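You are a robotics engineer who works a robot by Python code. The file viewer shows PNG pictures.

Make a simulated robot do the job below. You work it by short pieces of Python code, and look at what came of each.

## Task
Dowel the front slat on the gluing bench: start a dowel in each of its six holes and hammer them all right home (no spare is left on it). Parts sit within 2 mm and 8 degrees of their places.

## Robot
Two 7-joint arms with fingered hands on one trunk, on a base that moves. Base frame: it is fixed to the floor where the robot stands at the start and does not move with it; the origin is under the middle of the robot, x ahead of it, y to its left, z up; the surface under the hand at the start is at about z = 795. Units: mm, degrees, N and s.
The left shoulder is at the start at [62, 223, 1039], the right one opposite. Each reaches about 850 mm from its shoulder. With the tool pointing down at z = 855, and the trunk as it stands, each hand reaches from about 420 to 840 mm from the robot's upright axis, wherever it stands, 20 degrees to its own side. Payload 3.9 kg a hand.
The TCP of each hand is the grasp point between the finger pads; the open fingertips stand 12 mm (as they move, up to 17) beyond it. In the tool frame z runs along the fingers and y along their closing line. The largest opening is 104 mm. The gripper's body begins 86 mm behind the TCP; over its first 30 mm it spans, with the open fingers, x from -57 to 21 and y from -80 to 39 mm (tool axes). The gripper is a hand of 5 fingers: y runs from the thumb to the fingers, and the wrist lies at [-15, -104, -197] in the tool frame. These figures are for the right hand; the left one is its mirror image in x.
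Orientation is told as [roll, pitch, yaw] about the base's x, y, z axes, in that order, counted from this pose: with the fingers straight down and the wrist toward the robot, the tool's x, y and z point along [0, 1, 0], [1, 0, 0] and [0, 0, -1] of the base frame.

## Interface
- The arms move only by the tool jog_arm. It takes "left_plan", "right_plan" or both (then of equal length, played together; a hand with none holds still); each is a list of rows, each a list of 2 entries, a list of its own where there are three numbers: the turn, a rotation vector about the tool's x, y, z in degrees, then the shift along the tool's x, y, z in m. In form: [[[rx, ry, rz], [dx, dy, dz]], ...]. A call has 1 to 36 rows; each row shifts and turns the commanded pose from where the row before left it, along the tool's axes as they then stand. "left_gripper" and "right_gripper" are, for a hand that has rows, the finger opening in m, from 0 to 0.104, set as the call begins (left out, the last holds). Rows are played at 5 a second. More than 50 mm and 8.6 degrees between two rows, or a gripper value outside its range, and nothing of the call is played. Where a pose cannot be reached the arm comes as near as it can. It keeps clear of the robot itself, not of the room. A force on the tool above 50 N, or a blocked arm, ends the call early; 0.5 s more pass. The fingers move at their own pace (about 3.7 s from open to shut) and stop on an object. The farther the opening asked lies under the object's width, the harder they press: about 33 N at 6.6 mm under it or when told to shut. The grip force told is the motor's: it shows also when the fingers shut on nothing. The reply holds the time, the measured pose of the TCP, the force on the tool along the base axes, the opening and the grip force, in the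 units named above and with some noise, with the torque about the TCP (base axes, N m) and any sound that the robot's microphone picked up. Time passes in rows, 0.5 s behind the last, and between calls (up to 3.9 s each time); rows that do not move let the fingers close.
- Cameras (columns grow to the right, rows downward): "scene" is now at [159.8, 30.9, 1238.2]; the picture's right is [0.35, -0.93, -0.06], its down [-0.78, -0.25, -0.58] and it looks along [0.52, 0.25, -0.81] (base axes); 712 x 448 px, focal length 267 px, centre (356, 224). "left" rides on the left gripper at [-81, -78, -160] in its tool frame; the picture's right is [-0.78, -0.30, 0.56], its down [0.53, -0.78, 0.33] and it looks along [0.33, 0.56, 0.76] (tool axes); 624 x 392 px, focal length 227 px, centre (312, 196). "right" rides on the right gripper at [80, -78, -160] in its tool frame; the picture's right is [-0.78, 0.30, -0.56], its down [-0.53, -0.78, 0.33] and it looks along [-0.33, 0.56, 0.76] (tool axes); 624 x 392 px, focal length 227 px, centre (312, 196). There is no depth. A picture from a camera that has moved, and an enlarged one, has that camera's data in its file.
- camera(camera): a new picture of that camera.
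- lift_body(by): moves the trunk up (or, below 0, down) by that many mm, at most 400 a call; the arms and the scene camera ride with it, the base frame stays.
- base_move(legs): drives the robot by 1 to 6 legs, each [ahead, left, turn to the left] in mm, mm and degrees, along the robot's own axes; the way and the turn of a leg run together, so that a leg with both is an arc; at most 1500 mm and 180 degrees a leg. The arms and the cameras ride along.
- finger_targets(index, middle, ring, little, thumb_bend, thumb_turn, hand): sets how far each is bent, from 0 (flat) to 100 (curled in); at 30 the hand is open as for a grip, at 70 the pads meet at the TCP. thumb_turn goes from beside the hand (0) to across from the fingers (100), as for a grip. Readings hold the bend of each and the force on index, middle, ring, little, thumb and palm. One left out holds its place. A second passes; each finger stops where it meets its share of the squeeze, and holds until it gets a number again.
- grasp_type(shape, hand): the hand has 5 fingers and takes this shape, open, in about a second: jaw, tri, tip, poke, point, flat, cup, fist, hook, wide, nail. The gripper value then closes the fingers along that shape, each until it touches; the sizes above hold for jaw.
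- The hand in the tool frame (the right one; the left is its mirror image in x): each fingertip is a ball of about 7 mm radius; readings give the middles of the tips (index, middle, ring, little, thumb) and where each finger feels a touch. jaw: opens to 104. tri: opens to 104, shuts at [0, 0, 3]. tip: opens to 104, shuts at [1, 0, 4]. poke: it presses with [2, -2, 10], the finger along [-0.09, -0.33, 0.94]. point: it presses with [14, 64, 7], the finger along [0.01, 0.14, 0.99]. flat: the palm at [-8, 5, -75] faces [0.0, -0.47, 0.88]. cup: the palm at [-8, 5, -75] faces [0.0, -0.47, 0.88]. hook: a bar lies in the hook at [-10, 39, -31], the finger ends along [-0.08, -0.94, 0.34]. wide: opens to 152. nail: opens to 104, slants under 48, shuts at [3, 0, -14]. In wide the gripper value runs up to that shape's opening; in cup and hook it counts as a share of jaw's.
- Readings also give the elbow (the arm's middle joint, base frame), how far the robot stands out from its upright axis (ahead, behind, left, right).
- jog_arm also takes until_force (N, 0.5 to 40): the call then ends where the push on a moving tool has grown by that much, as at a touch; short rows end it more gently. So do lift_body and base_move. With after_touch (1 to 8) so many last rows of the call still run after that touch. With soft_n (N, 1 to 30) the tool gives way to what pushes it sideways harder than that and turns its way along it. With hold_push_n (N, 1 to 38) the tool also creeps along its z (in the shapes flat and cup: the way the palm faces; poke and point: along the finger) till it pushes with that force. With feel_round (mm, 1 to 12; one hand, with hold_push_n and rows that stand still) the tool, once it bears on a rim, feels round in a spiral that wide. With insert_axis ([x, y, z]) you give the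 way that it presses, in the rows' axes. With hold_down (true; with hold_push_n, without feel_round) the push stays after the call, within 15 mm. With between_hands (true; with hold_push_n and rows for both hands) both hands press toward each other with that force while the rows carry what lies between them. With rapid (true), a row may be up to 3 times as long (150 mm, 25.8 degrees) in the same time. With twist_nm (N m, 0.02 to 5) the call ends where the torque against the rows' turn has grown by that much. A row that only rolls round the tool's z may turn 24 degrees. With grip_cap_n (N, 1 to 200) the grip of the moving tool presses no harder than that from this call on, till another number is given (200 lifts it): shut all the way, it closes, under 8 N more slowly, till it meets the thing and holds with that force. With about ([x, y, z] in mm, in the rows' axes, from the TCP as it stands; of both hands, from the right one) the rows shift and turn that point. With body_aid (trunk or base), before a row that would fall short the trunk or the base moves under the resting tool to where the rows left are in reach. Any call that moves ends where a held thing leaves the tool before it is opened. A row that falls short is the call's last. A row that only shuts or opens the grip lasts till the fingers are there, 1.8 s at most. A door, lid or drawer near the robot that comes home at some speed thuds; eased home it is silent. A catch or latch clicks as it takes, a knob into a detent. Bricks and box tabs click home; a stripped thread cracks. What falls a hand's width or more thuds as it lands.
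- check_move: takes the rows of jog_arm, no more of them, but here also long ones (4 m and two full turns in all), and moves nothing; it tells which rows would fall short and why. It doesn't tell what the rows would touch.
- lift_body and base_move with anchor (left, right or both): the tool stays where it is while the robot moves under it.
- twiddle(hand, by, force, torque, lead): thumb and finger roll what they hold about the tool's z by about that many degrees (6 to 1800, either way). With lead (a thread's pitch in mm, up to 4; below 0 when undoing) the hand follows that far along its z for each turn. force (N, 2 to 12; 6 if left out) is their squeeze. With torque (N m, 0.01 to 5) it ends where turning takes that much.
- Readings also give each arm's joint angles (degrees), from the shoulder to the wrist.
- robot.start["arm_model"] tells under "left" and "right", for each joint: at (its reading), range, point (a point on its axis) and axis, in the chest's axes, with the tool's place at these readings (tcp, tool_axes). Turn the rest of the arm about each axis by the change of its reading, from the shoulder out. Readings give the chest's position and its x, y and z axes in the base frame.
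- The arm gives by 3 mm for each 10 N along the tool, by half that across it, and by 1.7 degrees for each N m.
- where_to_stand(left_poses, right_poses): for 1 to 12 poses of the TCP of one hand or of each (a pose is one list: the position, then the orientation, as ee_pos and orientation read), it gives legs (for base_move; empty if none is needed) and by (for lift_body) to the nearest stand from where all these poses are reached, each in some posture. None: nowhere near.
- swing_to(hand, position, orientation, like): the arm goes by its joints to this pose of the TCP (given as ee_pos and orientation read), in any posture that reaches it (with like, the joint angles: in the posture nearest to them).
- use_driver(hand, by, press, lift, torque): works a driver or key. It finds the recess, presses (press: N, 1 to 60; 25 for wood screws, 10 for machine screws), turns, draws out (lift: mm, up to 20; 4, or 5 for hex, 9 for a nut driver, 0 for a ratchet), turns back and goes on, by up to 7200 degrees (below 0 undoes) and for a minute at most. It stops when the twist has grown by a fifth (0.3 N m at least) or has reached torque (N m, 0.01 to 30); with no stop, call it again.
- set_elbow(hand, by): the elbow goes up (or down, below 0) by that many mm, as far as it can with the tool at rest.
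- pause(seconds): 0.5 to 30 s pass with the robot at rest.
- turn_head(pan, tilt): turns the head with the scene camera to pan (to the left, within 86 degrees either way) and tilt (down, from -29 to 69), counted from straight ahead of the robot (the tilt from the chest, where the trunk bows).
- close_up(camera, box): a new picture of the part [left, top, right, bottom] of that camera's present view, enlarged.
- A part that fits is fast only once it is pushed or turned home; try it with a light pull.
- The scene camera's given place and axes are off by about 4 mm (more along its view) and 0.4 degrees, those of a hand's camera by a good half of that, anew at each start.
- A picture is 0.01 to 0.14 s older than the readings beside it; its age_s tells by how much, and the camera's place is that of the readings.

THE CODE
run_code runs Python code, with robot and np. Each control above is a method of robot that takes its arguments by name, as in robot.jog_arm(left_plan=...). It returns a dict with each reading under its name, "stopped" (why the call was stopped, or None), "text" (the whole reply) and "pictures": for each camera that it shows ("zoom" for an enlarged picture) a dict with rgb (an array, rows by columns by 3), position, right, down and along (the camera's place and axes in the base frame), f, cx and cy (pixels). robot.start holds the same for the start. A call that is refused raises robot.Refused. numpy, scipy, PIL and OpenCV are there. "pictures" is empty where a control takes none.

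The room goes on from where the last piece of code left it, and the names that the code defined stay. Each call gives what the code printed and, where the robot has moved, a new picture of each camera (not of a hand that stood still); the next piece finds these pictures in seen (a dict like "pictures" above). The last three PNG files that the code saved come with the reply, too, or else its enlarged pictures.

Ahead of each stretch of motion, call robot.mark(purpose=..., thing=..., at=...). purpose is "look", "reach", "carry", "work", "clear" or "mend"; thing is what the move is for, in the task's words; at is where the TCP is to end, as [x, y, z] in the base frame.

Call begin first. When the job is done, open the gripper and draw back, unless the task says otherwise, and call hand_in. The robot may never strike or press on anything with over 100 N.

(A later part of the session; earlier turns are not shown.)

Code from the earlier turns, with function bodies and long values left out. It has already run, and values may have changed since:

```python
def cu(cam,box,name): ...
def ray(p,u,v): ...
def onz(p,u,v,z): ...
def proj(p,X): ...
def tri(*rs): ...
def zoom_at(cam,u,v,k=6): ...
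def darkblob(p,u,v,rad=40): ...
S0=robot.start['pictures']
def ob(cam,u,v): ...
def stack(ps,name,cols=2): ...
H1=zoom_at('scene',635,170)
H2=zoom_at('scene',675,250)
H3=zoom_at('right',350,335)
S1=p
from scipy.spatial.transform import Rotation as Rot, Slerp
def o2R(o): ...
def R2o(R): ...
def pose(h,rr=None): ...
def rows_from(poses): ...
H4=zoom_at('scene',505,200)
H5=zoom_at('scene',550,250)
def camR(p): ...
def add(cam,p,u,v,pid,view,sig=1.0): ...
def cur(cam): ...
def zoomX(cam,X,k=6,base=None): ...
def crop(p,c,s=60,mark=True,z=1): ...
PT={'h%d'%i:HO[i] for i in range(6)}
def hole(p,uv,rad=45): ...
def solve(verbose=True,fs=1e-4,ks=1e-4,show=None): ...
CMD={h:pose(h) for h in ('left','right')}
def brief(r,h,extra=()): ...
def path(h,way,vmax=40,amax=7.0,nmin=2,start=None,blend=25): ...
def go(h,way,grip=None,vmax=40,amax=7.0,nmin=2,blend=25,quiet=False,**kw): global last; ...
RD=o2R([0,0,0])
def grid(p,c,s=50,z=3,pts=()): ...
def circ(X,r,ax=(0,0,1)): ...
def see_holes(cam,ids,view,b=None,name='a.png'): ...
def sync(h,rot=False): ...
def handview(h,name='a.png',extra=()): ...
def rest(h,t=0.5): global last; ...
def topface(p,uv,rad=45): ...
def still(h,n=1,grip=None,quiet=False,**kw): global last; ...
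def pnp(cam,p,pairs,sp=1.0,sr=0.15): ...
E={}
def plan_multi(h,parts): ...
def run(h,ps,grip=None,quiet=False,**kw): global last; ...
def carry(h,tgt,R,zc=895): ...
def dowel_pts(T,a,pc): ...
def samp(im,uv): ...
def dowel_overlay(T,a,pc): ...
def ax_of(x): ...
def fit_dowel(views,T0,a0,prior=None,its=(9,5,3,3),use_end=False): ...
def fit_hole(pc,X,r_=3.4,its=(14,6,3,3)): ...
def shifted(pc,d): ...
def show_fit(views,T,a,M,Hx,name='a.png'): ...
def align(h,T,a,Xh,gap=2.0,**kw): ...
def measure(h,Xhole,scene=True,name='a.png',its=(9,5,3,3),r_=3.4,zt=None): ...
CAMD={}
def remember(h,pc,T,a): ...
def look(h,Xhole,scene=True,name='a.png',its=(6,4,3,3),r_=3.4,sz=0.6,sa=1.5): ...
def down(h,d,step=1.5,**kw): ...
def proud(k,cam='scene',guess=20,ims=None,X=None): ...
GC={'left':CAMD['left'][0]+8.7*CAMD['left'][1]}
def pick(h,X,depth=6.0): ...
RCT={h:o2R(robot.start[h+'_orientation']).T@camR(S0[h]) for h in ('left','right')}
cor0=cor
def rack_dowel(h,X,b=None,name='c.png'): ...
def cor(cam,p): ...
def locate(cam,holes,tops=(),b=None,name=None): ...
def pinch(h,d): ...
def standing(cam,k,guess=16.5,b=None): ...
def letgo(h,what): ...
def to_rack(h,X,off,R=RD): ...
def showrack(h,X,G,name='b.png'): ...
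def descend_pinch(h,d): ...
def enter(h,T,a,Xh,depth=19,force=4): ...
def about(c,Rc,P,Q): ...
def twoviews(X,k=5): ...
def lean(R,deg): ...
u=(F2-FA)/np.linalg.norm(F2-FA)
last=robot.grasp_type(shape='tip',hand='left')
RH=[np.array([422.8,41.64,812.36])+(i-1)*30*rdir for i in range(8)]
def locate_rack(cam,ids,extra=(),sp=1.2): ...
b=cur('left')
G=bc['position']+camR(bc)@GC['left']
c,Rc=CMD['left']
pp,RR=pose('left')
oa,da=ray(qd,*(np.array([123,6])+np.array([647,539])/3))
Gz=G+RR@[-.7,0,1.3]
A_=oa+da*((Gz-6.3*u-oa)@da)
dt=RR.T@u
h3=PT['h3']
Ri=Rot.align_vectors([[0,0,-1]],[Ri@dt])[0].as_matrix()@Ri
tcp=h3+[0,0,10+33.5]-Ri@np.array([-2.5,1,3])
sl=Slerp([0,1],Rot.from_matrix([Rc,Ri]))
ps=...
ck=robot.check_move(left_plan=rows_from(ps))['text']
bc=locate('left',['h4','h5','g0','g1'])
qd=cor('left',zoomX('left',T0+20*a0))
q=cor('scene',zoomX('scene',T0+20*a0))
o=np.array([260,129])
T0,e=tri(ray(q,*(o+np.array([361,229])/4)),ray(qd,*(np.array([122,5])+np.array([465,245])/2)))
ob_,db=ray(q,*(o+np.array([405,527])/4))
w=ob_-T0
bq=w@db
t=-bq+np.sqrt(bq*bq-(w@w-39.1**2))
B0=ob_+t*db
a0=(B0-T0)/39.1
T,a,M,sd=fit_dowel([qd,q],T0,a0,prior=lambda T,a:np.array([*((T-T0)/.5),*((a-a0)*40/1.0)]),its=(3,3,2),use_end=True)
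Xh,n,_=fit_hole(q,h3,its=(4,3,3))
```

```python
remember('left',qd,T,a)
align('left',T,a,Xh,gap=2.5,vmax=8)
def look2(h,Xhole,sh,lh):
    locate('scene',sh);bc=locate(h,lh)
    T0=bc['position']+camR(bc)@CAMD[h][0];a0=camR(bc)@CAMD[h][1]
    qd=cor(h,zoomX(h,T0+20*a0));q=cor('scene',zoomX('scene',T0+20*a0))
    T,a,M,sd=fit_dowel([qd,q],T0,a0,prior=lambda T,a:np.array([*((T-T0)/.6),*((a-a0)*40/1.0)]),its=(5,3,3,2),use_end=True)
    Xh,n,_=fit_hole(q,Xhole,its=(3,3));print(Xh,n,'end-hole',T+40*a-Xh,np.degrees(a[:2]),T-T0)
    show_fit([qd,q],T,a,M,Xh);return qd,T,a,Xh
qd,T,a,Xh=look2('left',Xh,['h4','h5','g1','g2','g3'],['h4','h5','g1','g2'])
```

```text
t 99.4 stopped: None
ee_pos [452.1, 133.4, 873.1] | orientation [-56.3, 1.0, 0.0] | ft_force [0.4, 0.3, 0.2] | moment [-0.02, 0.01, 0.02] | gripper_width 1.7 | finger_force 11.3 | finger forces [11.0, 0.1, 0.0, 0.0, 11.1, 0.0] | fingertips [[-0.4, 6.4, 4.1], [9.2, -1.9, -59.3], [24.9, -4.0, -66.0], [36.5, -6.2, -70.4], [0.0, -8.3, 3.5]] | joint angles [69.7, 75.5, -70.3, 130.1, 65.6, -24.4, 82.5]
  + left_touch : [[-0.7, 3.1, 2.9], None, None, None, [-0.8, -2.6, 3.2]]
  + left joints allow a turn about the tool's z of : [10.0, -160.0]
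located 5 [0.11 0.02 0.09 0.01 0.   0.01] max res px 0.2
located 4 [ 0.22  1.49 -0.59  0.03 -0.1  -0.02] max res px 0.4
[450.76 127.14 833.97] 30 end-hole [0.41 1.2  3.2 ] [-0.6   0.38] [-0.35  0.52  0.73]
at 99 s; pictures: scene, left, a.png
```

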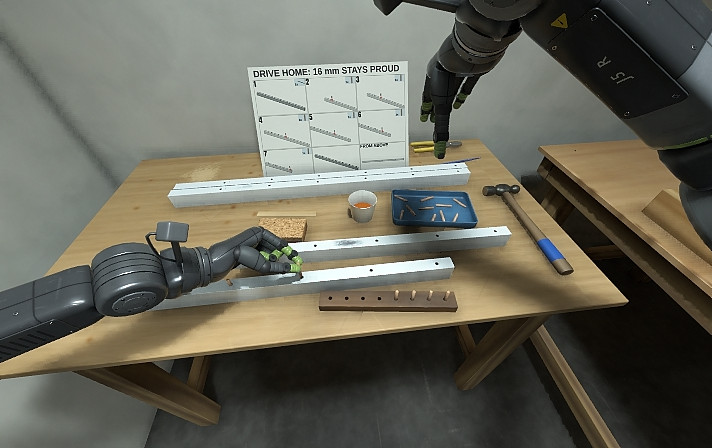

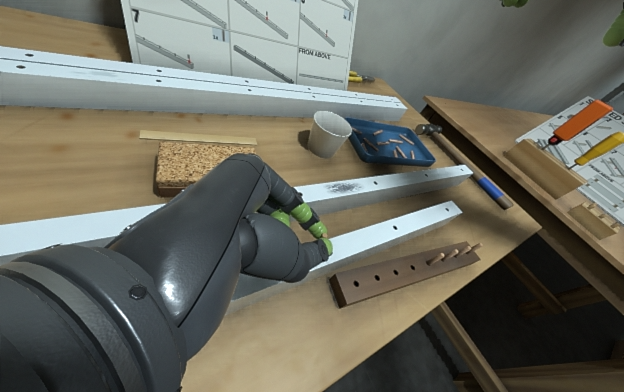

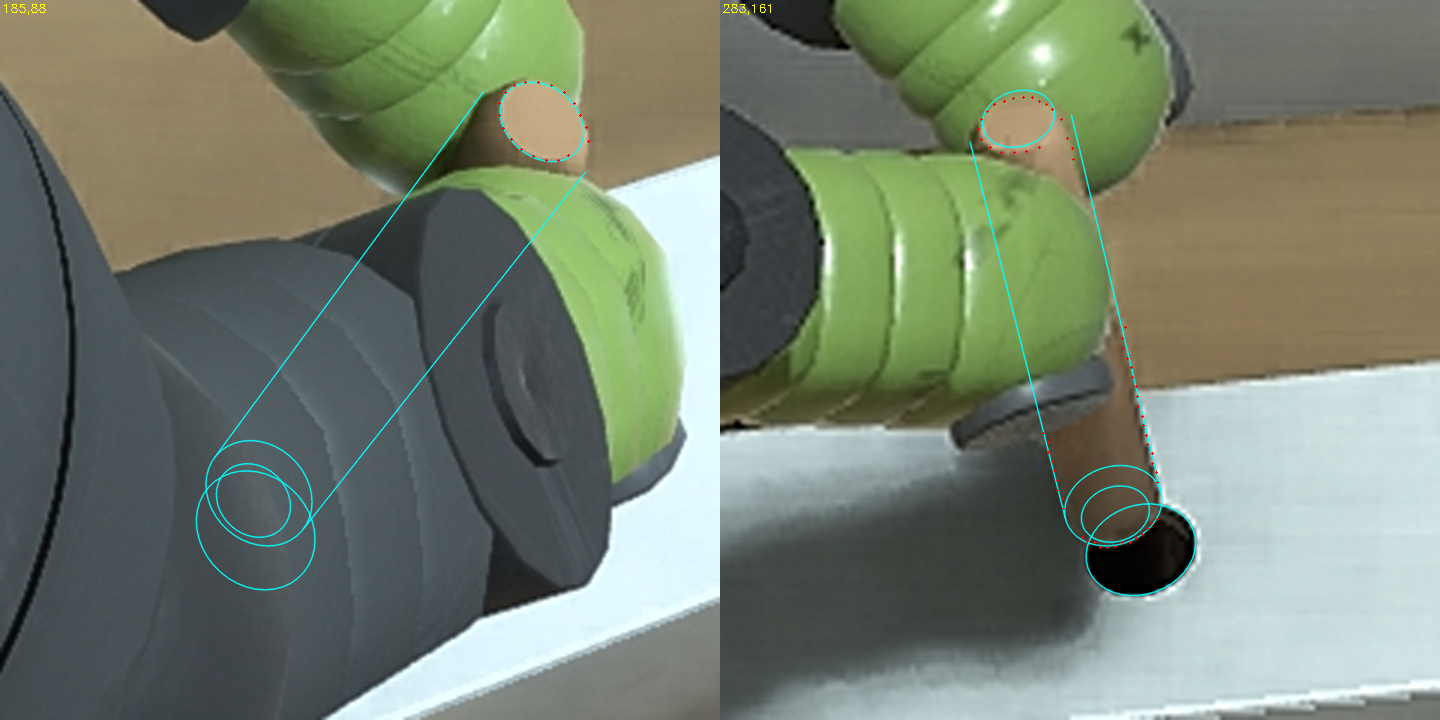

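```python
robot.mark(purpose='work',thing='start the dowel in the fourth hole',at=[451.5,132,856])
enter('left',T+[.25,0,0],a,Xh,depth=13.5)
q=cor('scene',zoomX('scene',h3+[0,10,15]));stack([grid(q,proj(q,h3+[0,10,15]),200,2)],'a.png',1)
```

```text
t 101.1 stopped: stopped in row 6 (left hand): the force on the tool changed by as much as was asked; the commanded pose now lies on the row's line, as far along as the tool got
ee_pos [451.5, 129.4, 868.1] | orientation [-56.3, 1.1, 0.0] | ft_force [-0.4, -0.3, -0.4] | moment [-0.01, -0.02, -0.02] | gripper_width 1.2 | finger_force 11.0 | finger forces [0.0, 0.0, 0.0, 0.1, 0.0, 0.0] | fingertips [[-1.9, 4.3, 3.0], [9.2, -1.9, -59.3], [24.9, -4.0, -66.0], [36.5, -6.2, -70.4], [-2.5, -4.9, 1.9]] | joint angles [68.8, 75.2, -70.2, 130.3, 63.8, -24.2, 83.7]
  + left joints allow a turn about the tool's z of : [10.0, -160.0]
  + heard : thud
  + stopped in row 6 (left hand) : the force on the tool changed by as much as was asked; the commanded pose now lies on the row's line, as far along as the tool got
depth 1.7959838514691455
at 101 s; pictures: scene, left, a.png
```

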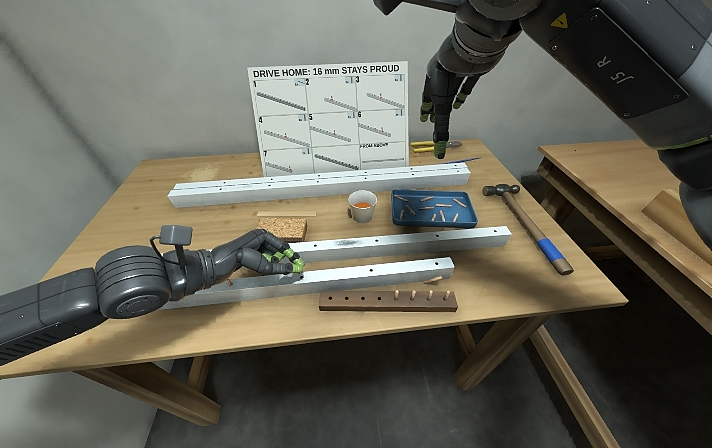

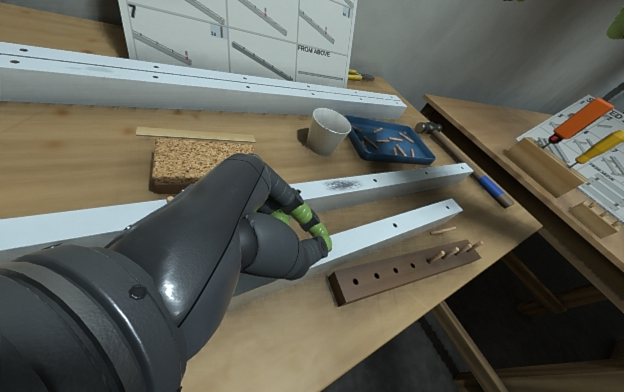

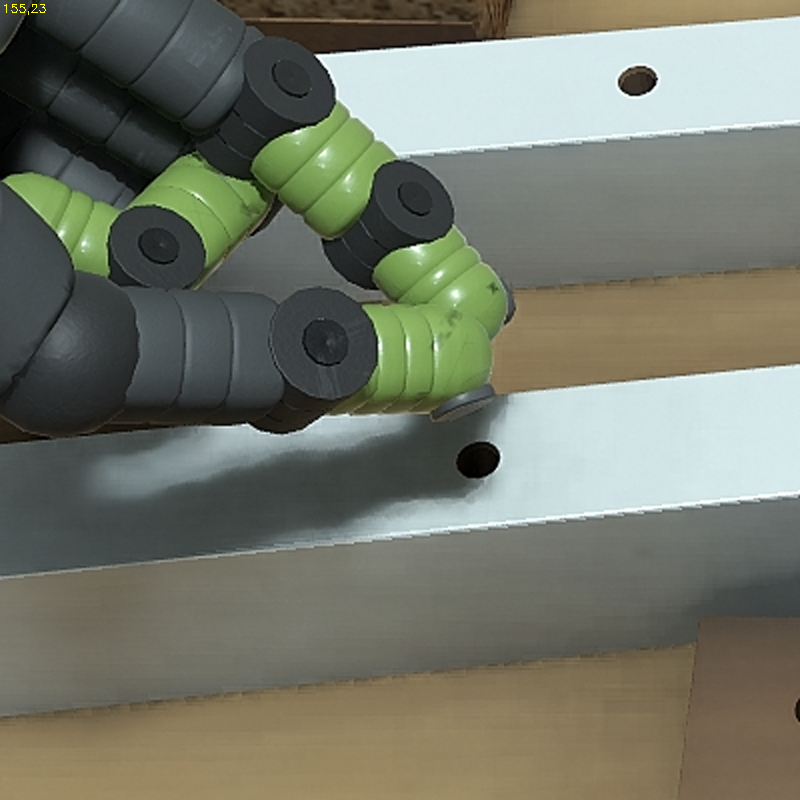

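```python
bs=locate('scene',['h3','h4','h5','g0','g1','g2','g3']);bc=locate('left',['h4','h5','g1','g2'])
print(bc['position']+camR(bc)@CAMD['left'][0]+40*camR(bc)@CAMD['left'][1]-Xh)
X=onz(bs,433,280,798.5);print(X)
q=cor('scene',zoomX('scene',X));br=locate('right',['h4','h5','g0','g1','g2']);qr=cor('right',zoomX('right',X));ql=cor('left',zoomX('left',X))
stack([q],'a.png',1);stack([qr],'b.png',1);stack([ql],'c.png',1)
```

```text
located 6 [ 0.07  0.03  0.16  0.01 -0.   -0.  ] max res px 0.4
located 4 [ 0.9   0.29 -0.47  0.02 -0.13  0.02] max res px 0.3
[-0.28 -1.92 -1.78]
[ 480.6 -126.9  798.5]
located 5 [ 0.67 -0.46 -0.8   0.04  0.11  0.02] max res px 0.5
at 102 s; pictures: a.png, b.png, c.png
```

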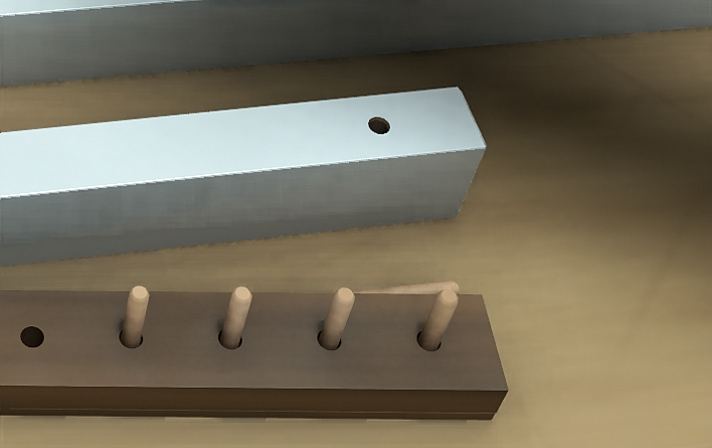

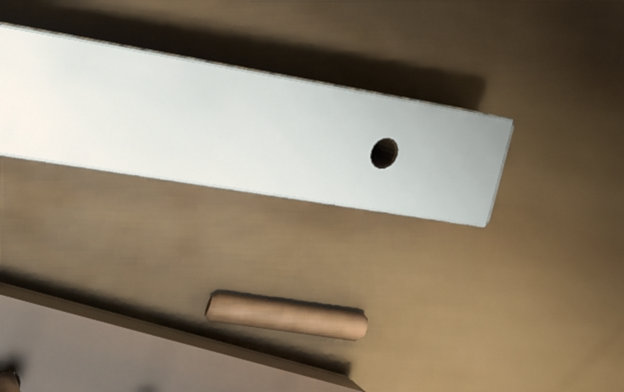

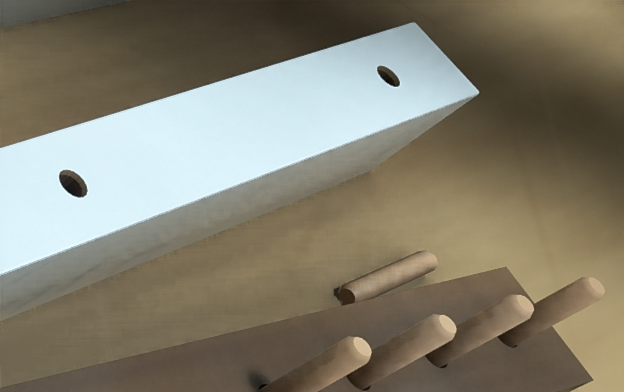

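```python
s0=cor0('scene',S0['scene']);s1=cor0('scene',S1)
print('wall foot',[onz(s0,u,v,0).round() for u,v in ((200,385),(228,320),(253,268))],[onz(s1,u,v,0).round() for u,v in ((147,446),(172,375))])
print('legs',[onz(s1,u,v,0).round() for u,v in ((215,425),(463,390))])
print('hammer')
h1c,h2c,h4c,h5c=[cor0('scene',x) for x in (H1,H2,H4,H5)];h3c=cor0('right',H3)
print('tape far top',tri(ray(h3c,321,78),ray(h2c,505,574-448)),'tape near top',tri(ray(h3c,307,256),ray(h2c,595,741-448)))
for z in (806,810):
    print(z,'butt',onz(h2c,622,852-448,z),onz(h5c,460,812-448,z),onz(h3c,299,348,z))
    print('tape edges',onz(h3c,286,72,z),onz(h3c,354,87,z),onz(h3c,267,248,z),onz(h3c,345,263,z))
for z in (808,811,814):
    print(z,'face',onz(h1c,205,179,z),onz(h4c,235,174,z),'peen',onz(h1c,487,204,z),onz(h4c,419,162,z),'eye',onz(h1c,372,193,z),onz(h4c,344,168,z))
Xh_=onz(h4c,344,168,811)
ql=cor('left',zoomX('left',Xh_));ql2=cor('left',zoomX('left',[560,-365,806]));stack([ql,ql2],'a.png',1)
qr=cor('right',zoomX('right',[456,-132,798.5]));stack([qr],'b.png',1)
```

```text
wall foot [array([-11., 744.,   0.]), array([250., 795.,   0.]), array([520., 834.,   0.])] [array([255., 785.,   0.]), array([488., 821.,   0.])]
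legs [array([328., 563.,   0.]), array([ 494., -406.,    0.])]
hammer
tape far top (array([ 587.69, -378.91,  815.09]), [np.float64(2.2), np.float64(2.2)]) tape near top (array([ 533.43, -387.83,  814.38]), [np.float64(1.8), np.float64(1.8)])
806 butt [ 505.49 -395.51  806.  ] [ 505.6  -396.31  806.  ] [ 507.92 -397.05  806.  ]
tape edges [ 585.99 -367.38  806.  ] [ 592.1  -400.81  806.  ] [ 531.59 -374.76  806.  ] [ 537.11 -411.11  806.  ]
810 butt [ 502.3  -391.61  810.  ] [ 502.63 -392.72  810.  ] [ 507.75 -393.33  810.  ]
tape edges [ 585.08 -363.95  810.  ] [ 591.14 -397.06  810.  ] [ 531.2  -371.26  810.  ] [ 536.66 -407.26  810.  ]
808 face [ 765.52 -306.63  808.  ] [ 764.88 -307.1   808.  ] peen [ 777.97 -393.45  808.  ] [ 777.47 -392.35  808.  ] eye [ 773.44 -358.67  808.  ] [ 771.49 -357.18  808.  ]
811 face [ 761.33 -304.3   811.  ] [ 760.92 -304.99  811.  ] peen [ 773.7  -390.52  811.  ] [ 773.42 -389.67  811.  ] eye [ 769.19 -355.98  811.  ] [ 767.48 -354.73  811.  ]
814 face [ 757.14 -301.97  814.  ] [ 756.95 -302.88  814.  ] peen [ 769.42 -387.59  814.  ] [ 769.37 -386.99  814.  ] eye [ 764.94 -353.29  814.  ] [ 763.47 -352.29  814.  ]
at 102 s; pictures: a.png, b.png
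```

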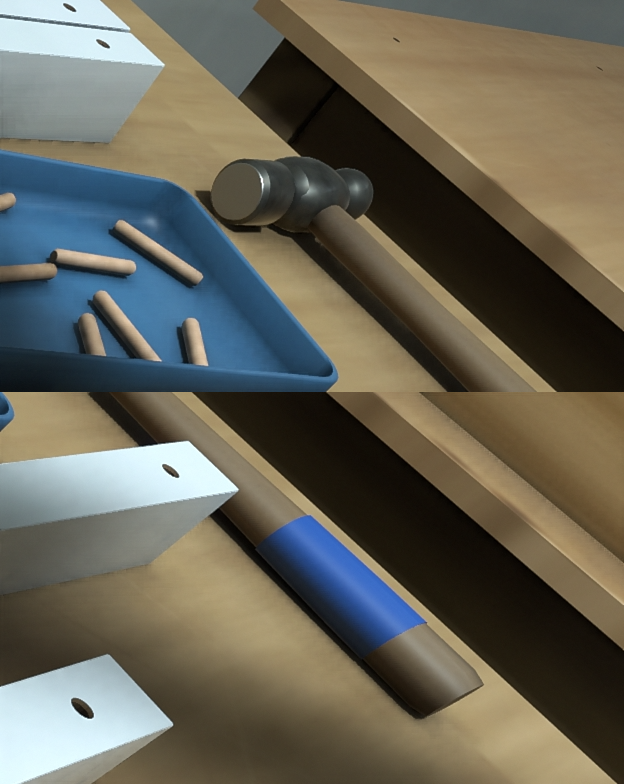

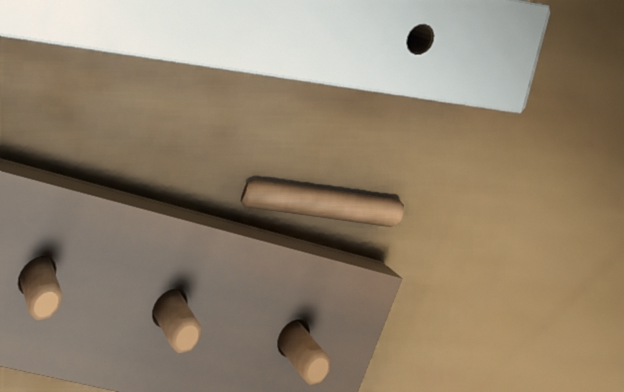

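```python
def Rham(psi):
    ps_=np.radians(psi);x=-np.array([np.cos(ps_),np.sin(ps_),0]);y=np.array([0,0,-1.]);return np.stack([x,y,np.cross(x,y)],1)
AM=robot.start['arm_model']
def fk(h,qd_,rd=None):
    rd=rd or last;m=AM[h];C=np.array(rd['chest axes']).T;c0=np.array(rd['chest position'])
    R=np.eye(3);t=np.zeros(3);pts=[]
    for j in range(7):
        pj=np.array(m['point'][j]);pts.append(c0+C@(R@pj+t))
        Rj=Rot.from_rotvec(np.array(m['axis'][j])*np.radians(qd_[j]-m['at'][j])).as_matrix()
        t=R@(pj-Rj@pj)+t;R=R@Rj
    return c0+C@(R@np.array(m['tcp'])+t),C@R@np.array(m['tool_axes']).T,np.array(pts)
print(fk('left',last['left_joint angles'])[0],pose('left')[0],R2o(fk('left',last['left_joint angles'])[1]))
for L_ in (130,200):
  for k in (0,1,3,5):
    out=[]
    for psi in (70,85,100,115,130,145):
        Rm=Rham(psi);P=PT['h%d'%k]+[0,0,16]-Rm@np.array([-L_,50,3])
        w=robot.where_to_stand(right_poses=[[*map(float,P),*map(float,R2o(Rm))],[*map(float,P+[0,0,80]),*map(float,R2o(Rm))]])
        out.append((psi,w.get('legs'),w.get('by')))
    print(L_,k,out)
```

```text
[448.   128.99 870.64] [451.5 129.4 868.1] [-56.38   0.92   0.11]
solution.py:74: UserWarning: Gimbal lock detected. Setting third angle to zero since it is not possible to uniquely determine all angles.
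130 0 [(70, [[-75.0, 150.0, 0.0], [0.0, 0.0, 30.0]], 0.0), (85, [[-75.0, 150.0, 0.0], [0.0, 0.0, 15.0]], 0.0), (100, [[0.0, 75.0, 0.0], [0.0, 0.0, 15.0]], 0.0), (115, [[0.0, 75.0, 0.0], [0.0, 0.0, 15.0]], 0.0), (130, [[75.0, 75.0, 0.0]], 100.0), (145, [[0.0, 75.0, 0.0], [0.0, 0.0, 15.0]], 0.0)]
130 1 [(70, [[-75.0, 75.0, 0.0], [0.0, 0.0, 15.0]], 0.0), (85, [[-75.0, 75.0, 0.0]], 0.0), (100, [[0.0, 75.0, 0.0]], 0.0), (115, [], 100.0), (130, [], -100.0), (145, [], 0.0)]
130 3 [(70, [], 0.0), (85, [], 0.0), (100, [], 0.0), (115, [], 0.0), (130, [], 0.0), (145, [], 0.0)]
130 5 [(70, [], 100.0), (85, [], 100.0), (100, [], 0.0), (115, [], 0.0), (130, [], 0.0), (145, [], 0.0)]
200 0 [(70, [[-75.0, 75.0, 0.0], [0.0, 0.0, 30.0]], 0.0), (85, [[-75.0, 75.0, 0.0], [0.0, 0.0, 15.0]], 0.0), (100, [[0.0, 0.0, 15.0]], 0.0), (115, [[0.0, 0.0, 15.0]], 0.0), (130, [[0.0, 75.0, 0.0]], 0.0), (145, [[75.0, 75.0, 0.0]], -100.0)]
200 1 [(70, [[-75.0, 75.0, 0.0]], 100.0), (85, [[-75.0, 0.0, 0.0]], 0.0), (100, [], 0.0), (115, [], 0.0), (130, [], 0.0), (145, [], 0.0)]
200 3 [(70, [], 0.0), (85, [], 0.0), (100, [], 0.0), (115, [], 0.0), (130, [], 0.0), (145, [], 0.0)]
200 5 [(70, [[-75.0, 0.0, 0.0]], 0.0), (85, [], 100.0), (100, [], 0.0), (115, [], 0.0), (130, [], 0.0), (145, [], 0.0)]
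at 102 s; pictures: scene
```

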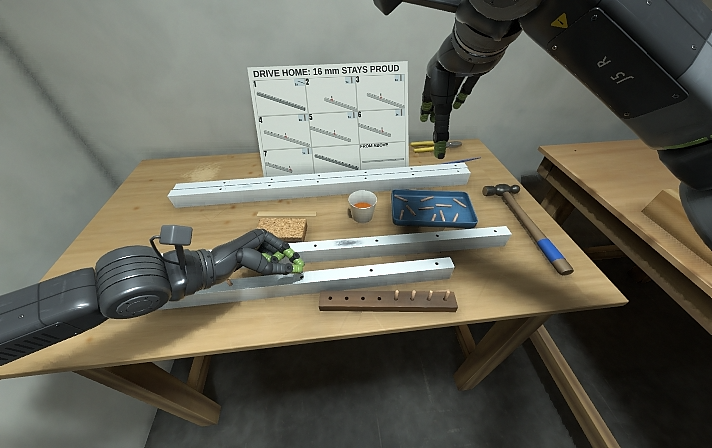

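```python
ims=[]
for i in range(4,8):
    X=RH[i]+[0,0,26.9];qr=cor('right',zoomX('right',X));c,n=topface(qr,proj(qr,X));E[i]=onz(qr,*c,839.3);print(i,n,E[i],E[i]-X)
    q=cor('scene',zoomX('scene',X));ims+=[grid(qr,c,40,3,[c]),grid(q,proj(q,E[i]),40,3,[proj(q,E[i])])]
stack(ims,'c.png',4)
def run2(pl,pr,gl=None,gr=None,**kw):
    global last
    n=max(len(pl),len(pr));pl=pl+[pl[-1]]*(n-len(pl));pr=pr+[pr[-1]]*(n-len(pr))
    a=dict(left_plan=rows_from(pl),right_plan=rows_from(pr))
    ck=robot.check_move(**a)['text'];assert ck.startswith('every'),ck
    if gl is not None:a['left_gripper']=gl/1000
    if gr is not None:a['right_gripper']=gr/1000
    last=robot.jog_arm(**a,**kw)
    for h,p_ in (('left',pl),('right',pr)):
        CMD[h]=p_[-1] if not last['stopped'] else pose(h);brief(last,h)
sync('right',True);sync('left',True)
robot.mark(purpose='reach',thing='dowel in the rack',at=[float(E[7][0]),float(E[7][1]),835])
last=robot.grasp_type(shape='tip',hand='right')
c,Rc=CMD['left']
pl=path('left',[(c+[0,15,50],Rc),(np.array([420,440,940.]),o2R([-25,0,0]))],vmax=30,amax=5)
pr=path('right',[(E[7]+[8,0,60],RD),(E[7]+[-1,-1,20],RD)],vmax=22)
run2(pl,pr,15,15)
```

```text
4 427 [426.78 -48.49 839.3 ] [ 0.63 -0.19  0.04]
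5 374 [427.99 -78.5  839.3 ] [ 0.71 -0.22  0.04]
6 343 [ 429.1  -108.49  839.3 ] [ 0.71 -0.23  0.04]
7 314 [ 430.14 -138.46  839.3 ] [ 0.62 -0.22  0.04]
t 106.5 stopped: None
ee_pos [415.4, 440.4, 941.7] | orientation [-25.5, -0.1, 0.0] | ft_force [-0.1, -0.3, -0.3] | moment [-0.03, 0.0, 0.03] | gripper_width 15.5 | finger_force 0.0 | finger forces [0.0, 0.0, 0.0, 0.0, 0.0, 0.0] | fingertips [[-0.4, 13.9, 4.3], [8.8, -3.9, -47.7], [25.4, -7.0, -55.7], [36.0, -7.7, -62.3], [0.8, -15.4, 1.6]] | joint angles [81.9, 103.3, -61.5, 107.0, 116.6, -58.7, 9.8]
  + left joints allow a turn about the tool's z of : [110.0, -80.0]
  + right joints allow a turn about the tool's z of : [300.0, -50.0]
t 106.5 stopped: None
ee_pos [430.5, -142.7, 859.7] | orientation [-0.1, 0.1, -0.1] | ft_force [-0.8, -0.1, -0.1] | moment [0.01, -0.02, 0.01] | gripper_width 13.6 | finger_force 0.0 | finger forces [0.1, 0.0, 0.0, 0.0, 0.1, 0.0] | fingertips [[1.0, 14.1, 4.4], [-9.3, -4.0, -46.5], [-25.3, -6.6, -55.4], [-37.4, -7.7, -62.0], [0.4, -15.5, 2.8]] | joint angles [92.0, 48.5, -75.9, 136.8, -125.5, 96.2, -97.5]
  + left joints allow a turn about the tool's z of : [110.0, -80.0]
  + right joints allow a turn about the tool's z of : [300.0, -50.0]
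at 107 s; pictures: scene, right, left, c.png
```

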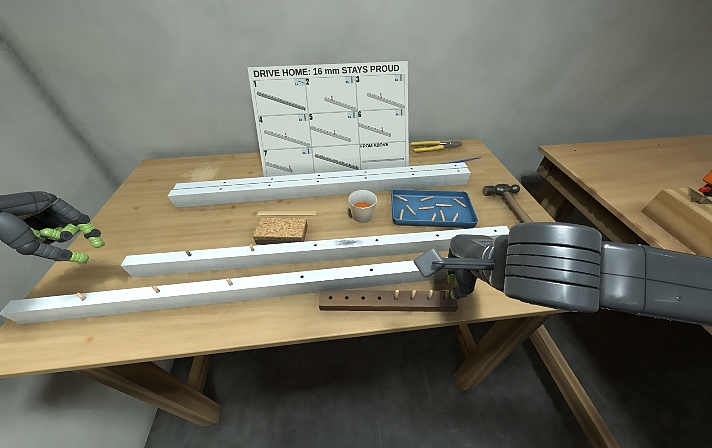

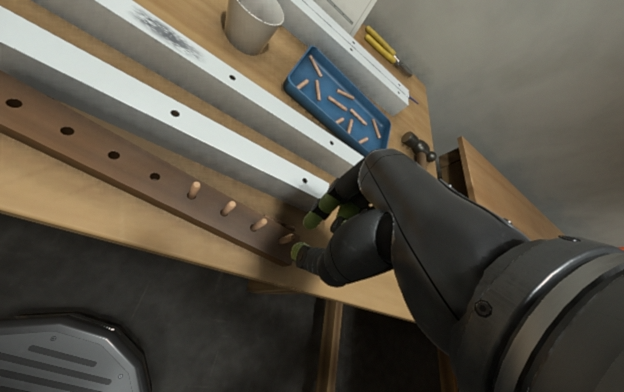

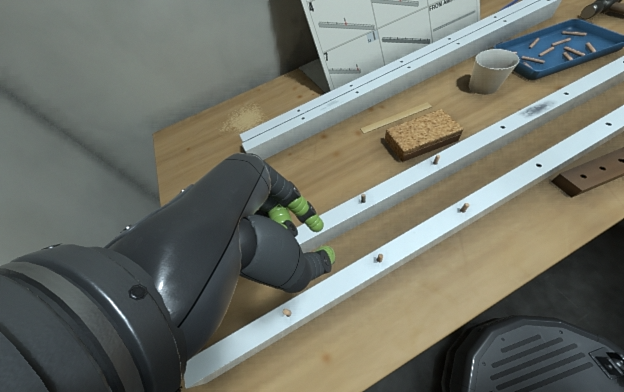

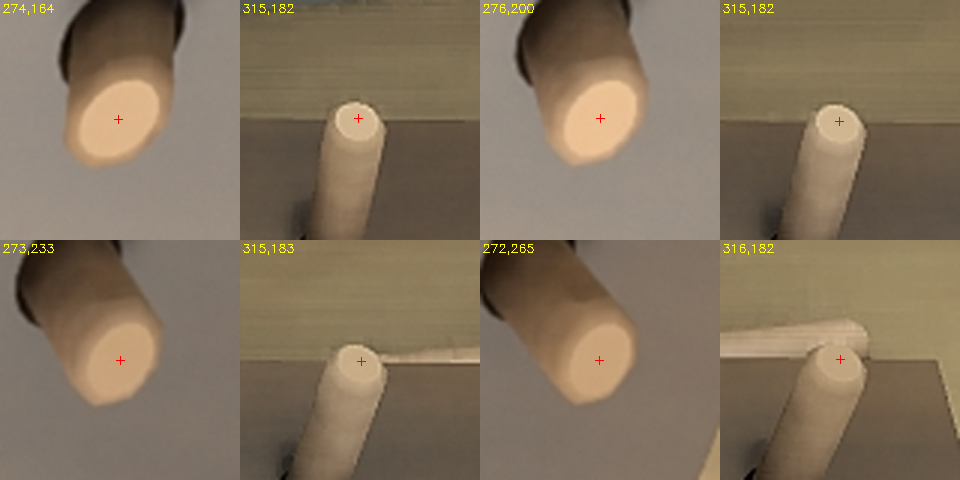

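```python
br=locate('right',['h4','h5','g1','g2'],[E[i] for i in (4,5,6)],name='c.png')
bs=locate('scene',['h3','h4','g0','g1'])
Gm=GC['left']*[-1,1,1]
zl=robot.close_up(camera='left',box=[260,190,364,255+0])['pictures']['zoom'];zl2=robot.close_up(camera='left',box=[260,235,364,300])['pictures']['zoom']
zr=robot.close_up(camera='right',box=[260,190,364,255])['pictures']['zoom'];zr2=robot.close_up(camera='right',box=[260,235,364,300])['pictures']['zoom']
gam=lambda im:(255*(im/255.)**.6).astype(np.uint8)
stack([gam(zl['rgb'][:,::-1]),gam(zr['rgb']),gam(zl2['rgb'][:,::-1]),gam(zr2['rgb'])],'a.png',2)
G=br['position']+camR(br)@Gm;print(G,G-pose('right')[0],E[7]-G)
q=cor('scene',zoomX('scene',G));stack([grid(q,proj(q,G),130,3,[proj(q,G),proj(q,E[7])])],'b.png',1)
```

```text
located 7 [-0.71  0.22 -0.4   0.   -0.02 -0.08] max res px 0.5
located 4 [ 0.26 -0.01 -0.06 -0.   -0.01  0.  ] max res px 0.5
[ 428.37 -141.43  855.15] [-2.13  1.27 -4.55] [  1.77   2.97 -15.85]
at 107 s; pictures: c.png, a.png, b.png
```

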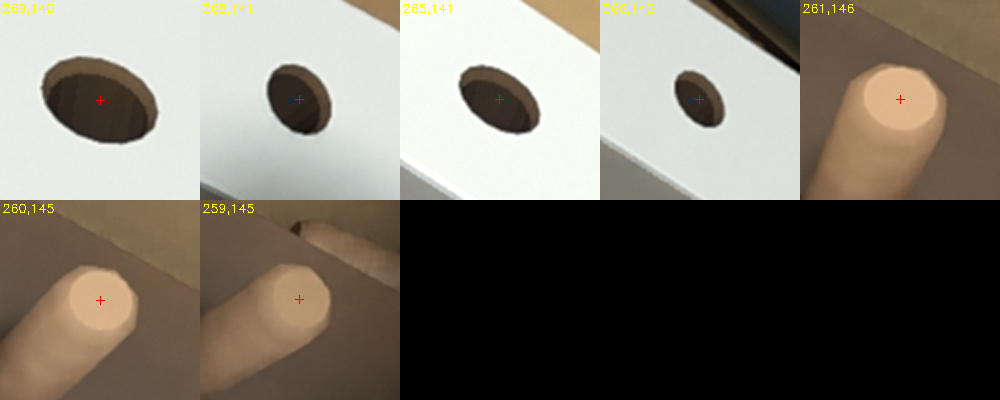

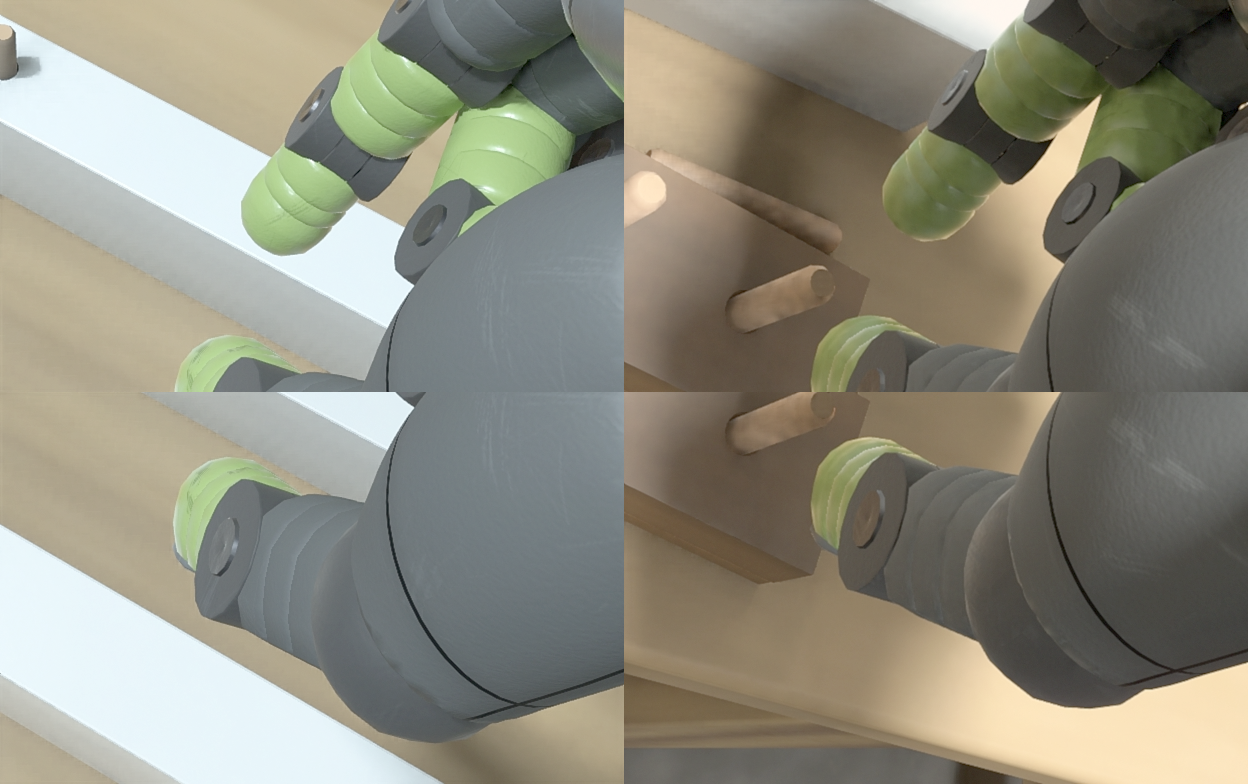

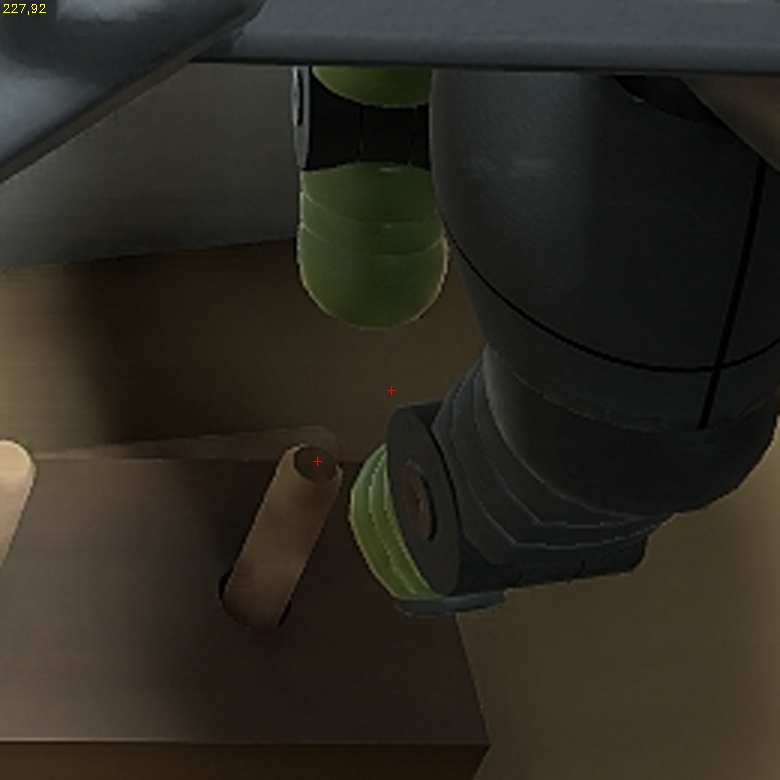

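```python
Xi,e=tri(ray(cor('right',zr),303,197),ray(q,*(np.array([227,92])+np.array([372,254])/3)));pp,RR=pose('right');print(Xi,e,RR.T@(Xi-pp))
Gr=Gm+np.array([15.5,-17,0])*Gm[2]/1364
G=br['position']+camR(br)@Gr;print(G,RR.T@(G-pp),RR.T@(Xi-G))
bl=cor0('left',cur('left'));Gl=bl['position']+camR(bl)@GC['left'];o_,d_=ray(cor0('left',zl),624-286,211);Rl=pose('left')[1]
for zt in (0,1,2):
    t=((Gl+zt*Rl[:,2]-o_)@Rl[:,2])/(d_@Rl[:,2]);print('left index from G',Rl.T@(o_+t*d_-Gl))
print(E[7]-G)
```

```text
[ 443.01 -142.16  855.97] [np.float64(0.2), np.float64(0.2)] [ 0.56 12.52  3.71]
[ 430.9  -141.83  857.16] [0.87 0.41 2.53] [-0.31 12.11  1.18]
left index from G [-0.84 11.45  0.  ]
left index from G [-0.36 12.    1.  ]
left index from G [ 0.12 12.56  2.  ]
[ -0.77   3.37 -17.86]
at 107 s; pictures: none, as the robot has not moved
```

```python
GC['right']=Gr
def descend(h,d):
    c0,Rc=CMD[h];d=np.array(d,float)
    go(h,[(c0+[d[0],d[1],d[2]*.3],Rc),(c0+d,Rc)],vmax=13,blend=4)
descend('right',[-2.2,3.1,-25.0])
br=locate('right',['h4','h5','g1','g2'],[E[i] for i in (4,5,6)])
G=br['position']+camR(br)@GC['right'];print(E[7]-G);showrack('right',E[7],G)
```

```text
t 107.7 stopped: None
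ee_pos [427.9, -138.4, 835.1] | orientation [-0.1, 0.1, -0.1] | ft_force [-0.6, 1.1, 0.0] | moment [0.0, 0.02, 0.01] | gripper_width 13.6 | finger_force 0.1 | finger forces [0.0, 0.2, 0.0, 0.1, 0.0, 0.0] | fingertips [[1.0, 14.1, 4.4], [-9.3, -4.0, -46.5], [-25.3, -6.6, -55.4], [-37.4, -7.7, -62.0], [0.4, -15.5, 2.8]] | joint angles [89.0, 47.9, -78.6, 137.0, -130.3, 94.9, -96.1]
  + right joints allow a turn about the tool's z of : [290.0, -50.0]
located 7 [-0.93 -0.86 -1.16 -0.14 -0.03 -0.12] max res px 1.0
[ 2.06 -0.14  6.56]
at 108 s; pictures: scene, right, b.png
```

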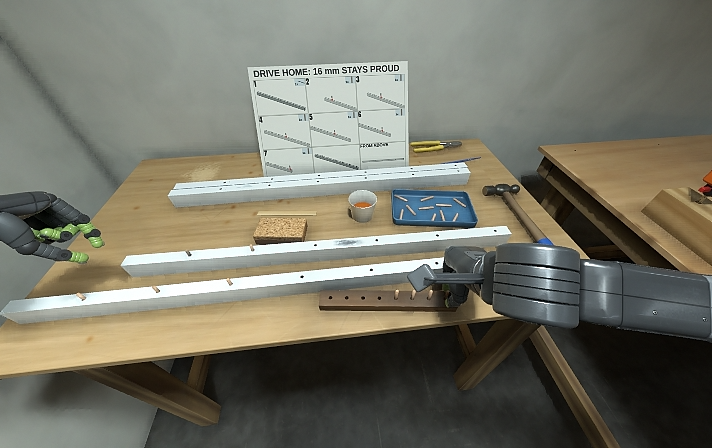

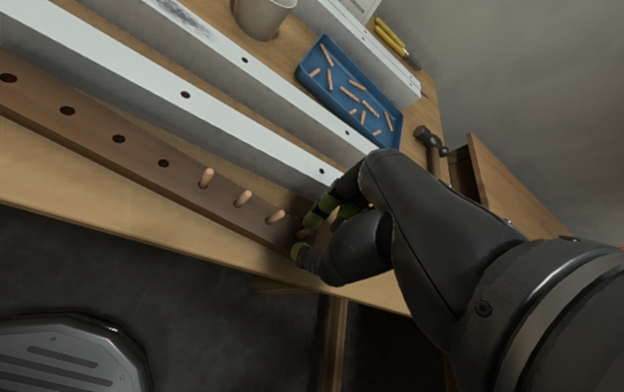

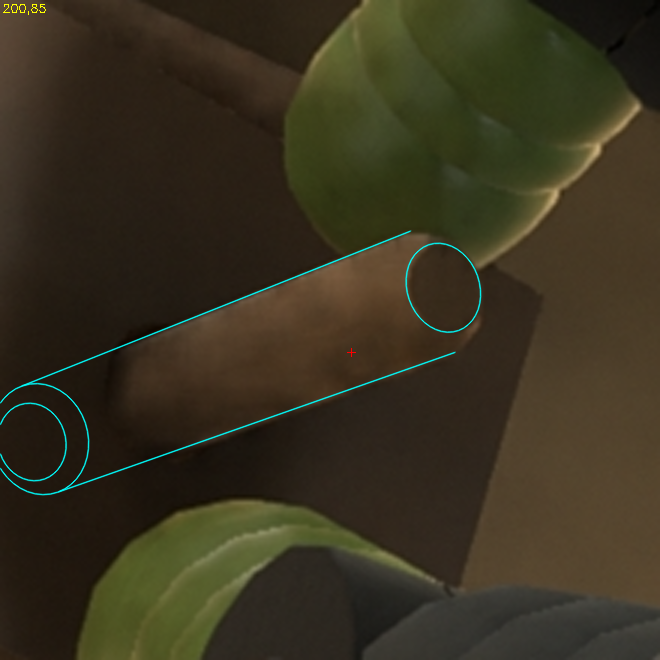

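```python
def close_on(h):
    still(h,1,grip=0,grip_cap_n=7.5)
    f=last[h+'_finger forces'];assert f[0]>4 and f[4]>4
    t=last[h+'_touch'];assert 3.5<t[0][1]-t[4][1]<8
close_on('right')
robot.mark(purpose='carry',thing='dowel to the fourth hole of the front slat',at=[float(h3[0]),float(h3[1]),850])
ps=carry('right',[h3[0]-1,h3[1]-1,877],RD)
ck=robot.check_move(right_plan=rows_from(ps+[(ps[-1][0]-[0,0,28],RD)]))['text'];print(ck);assert ck.startswith('every')
run('right',ps,grip=0,grip_cap_n=9)
CAMD['right']=(GC['right']-7*RCT['right'][2],RCT['right'][2].copy())
def look3(h,k,holes,others,its=(10,7,4,3,3),sz=1.5,sa=2.5):
    """holes: landmarks for the hand's camera; others: further cameras"""
    Xhole=PT[k];b=cur(h);bc=locate(h,holes,b=b);T0=bc['position']+camR(bc)@CAMD[h][0];a0=camR(bc)@CAMD[h][1]
    pc=cor(h,zoomX(h,T0+a0*22,base=b));Xh,n1,_=fit_hole(pc,Xhole,its=(10,6,3,3));views=[pc];ns=[n1]
    for cam in others:
        z=zoomX(cam,T0+a0*22)
        if z is None: continue
        qc=cor(cam,z);Xs,n2,_=fit_hole(qc,Xhole,its=(8,5,3,3));ns.append(n2)
        if n2>=20 and np.linalg.norm(Xs-Xh)<4: views.append(shifted(qc,Xh-Xs))
    T,a,M,sd=fit_dowel(views,T0,a0,prior=lambda T,a:np.array([*((T-T0)/sz),*((a-a0)*40/sa)]),its=its,use_end=True)
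    print('hole',Xh,ns,'end-hole',T+a*40-Xh,'lean',np.degrees(a[:2]),'top moved',T-T0,'sd',sd)
    show_fit(views,T,a,M,Xh);return pc,T,a,Xh
locate('left',['h4','g0','g1'])
pc,T,a,Xh=look3('right','h3',['h3','h4','g0','g1'],['left','scene'])
```

```text
t 109.3 stopped: None
ee_pos [427.8, -138.9, 835.1] | orientation [-0.1, 0.1, -0.1] | ft_force [1.1, 0.4, 0.5] | moment [-0.01, 0.01, 0.01] | gripper_width 1.2 | finger_force 7.5 | finger forces [7.6, 0.1, 0.1, 0.0, 7.4, 0.0] | fingertips [[1.0, 7.3, 4.1], [-9.2, -2.7, -53.0], [-24.6, -6.7, -61.6], [-35.7, -7.9, -66.7], [0.3, -8.8, 3.1]] | joint angles [89.0, 48.0, -78.6, 137.1, -130.4, 94.9, -96.1]
  + left_mean force : [-0.14, -0.01, -0.05]
  + right_mean force : [0.31, -0.22, 0.04]
  + right_touch : [[0.7, 1.2, 4.0], None, None, None, [-0.1, -2.7, 2.7]]
  + right joints allow a turn about the tool's z of : [290.0, -50.0]
every row is in reach
right fingertips at the last pose, as now bent (base frame): [[457.0, 125.0, 847.0], [447.0, 115.0, 904.0], [443.0, 99.0, 912.0], [442.0, 88.0, 918.0], [441.0, 124.0, 848.0]]
t 112.5 stopped: None
ee_pos [450.3, 124.2, 877.8] | orientation [-0.1, 0.1, -0.1] | ft_force [0.0, -0.8, -0.3] | moment [-0.01, 0.01, 0.0] | gripper_width 0.7 | finger_force 9.5 | finger forces [8.5, 0.1, 0.0, 0.0, 8.6, 0.1] | fingertips [[1.0, 7.3, 4.1], [-9.4, -1.6, -57.9], [-25.0, -4.3, -64.2], [-37.7, -4.9, -71.5], [-0.1, -8.4, 3.6]] | joint angles [107.0, -1.7, -89.1, 99.9, -119.9, 96.6, -80.4]
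  + right_touch : [[0.5, 1.6, 5.0], None, None, None, [0.0, -3.4, 3.1]]
  + right joints allow a turn about the tool's z of : [60.0, -70.0]
located 1 [-0.14  0.07 -0.18 -0.04 -0.01  0.03] max res px 0.1
located 2 [-0.33 -1.18 -0.19 -0.09  0.03 -0.06] max res px 0.5
hole [450.88 127.14 833.97] [np.int64(40), np.int64(40), np.int64(34)] end-hole [-0.35 -2.67  8.4 ] lean [-0.99  0.43] top moved [-0.85 -0.09  0.69] sd [0.07 0.08 0.09 0.09 0.1 ]
at 113 s; pictures: scene, right, a.png
```

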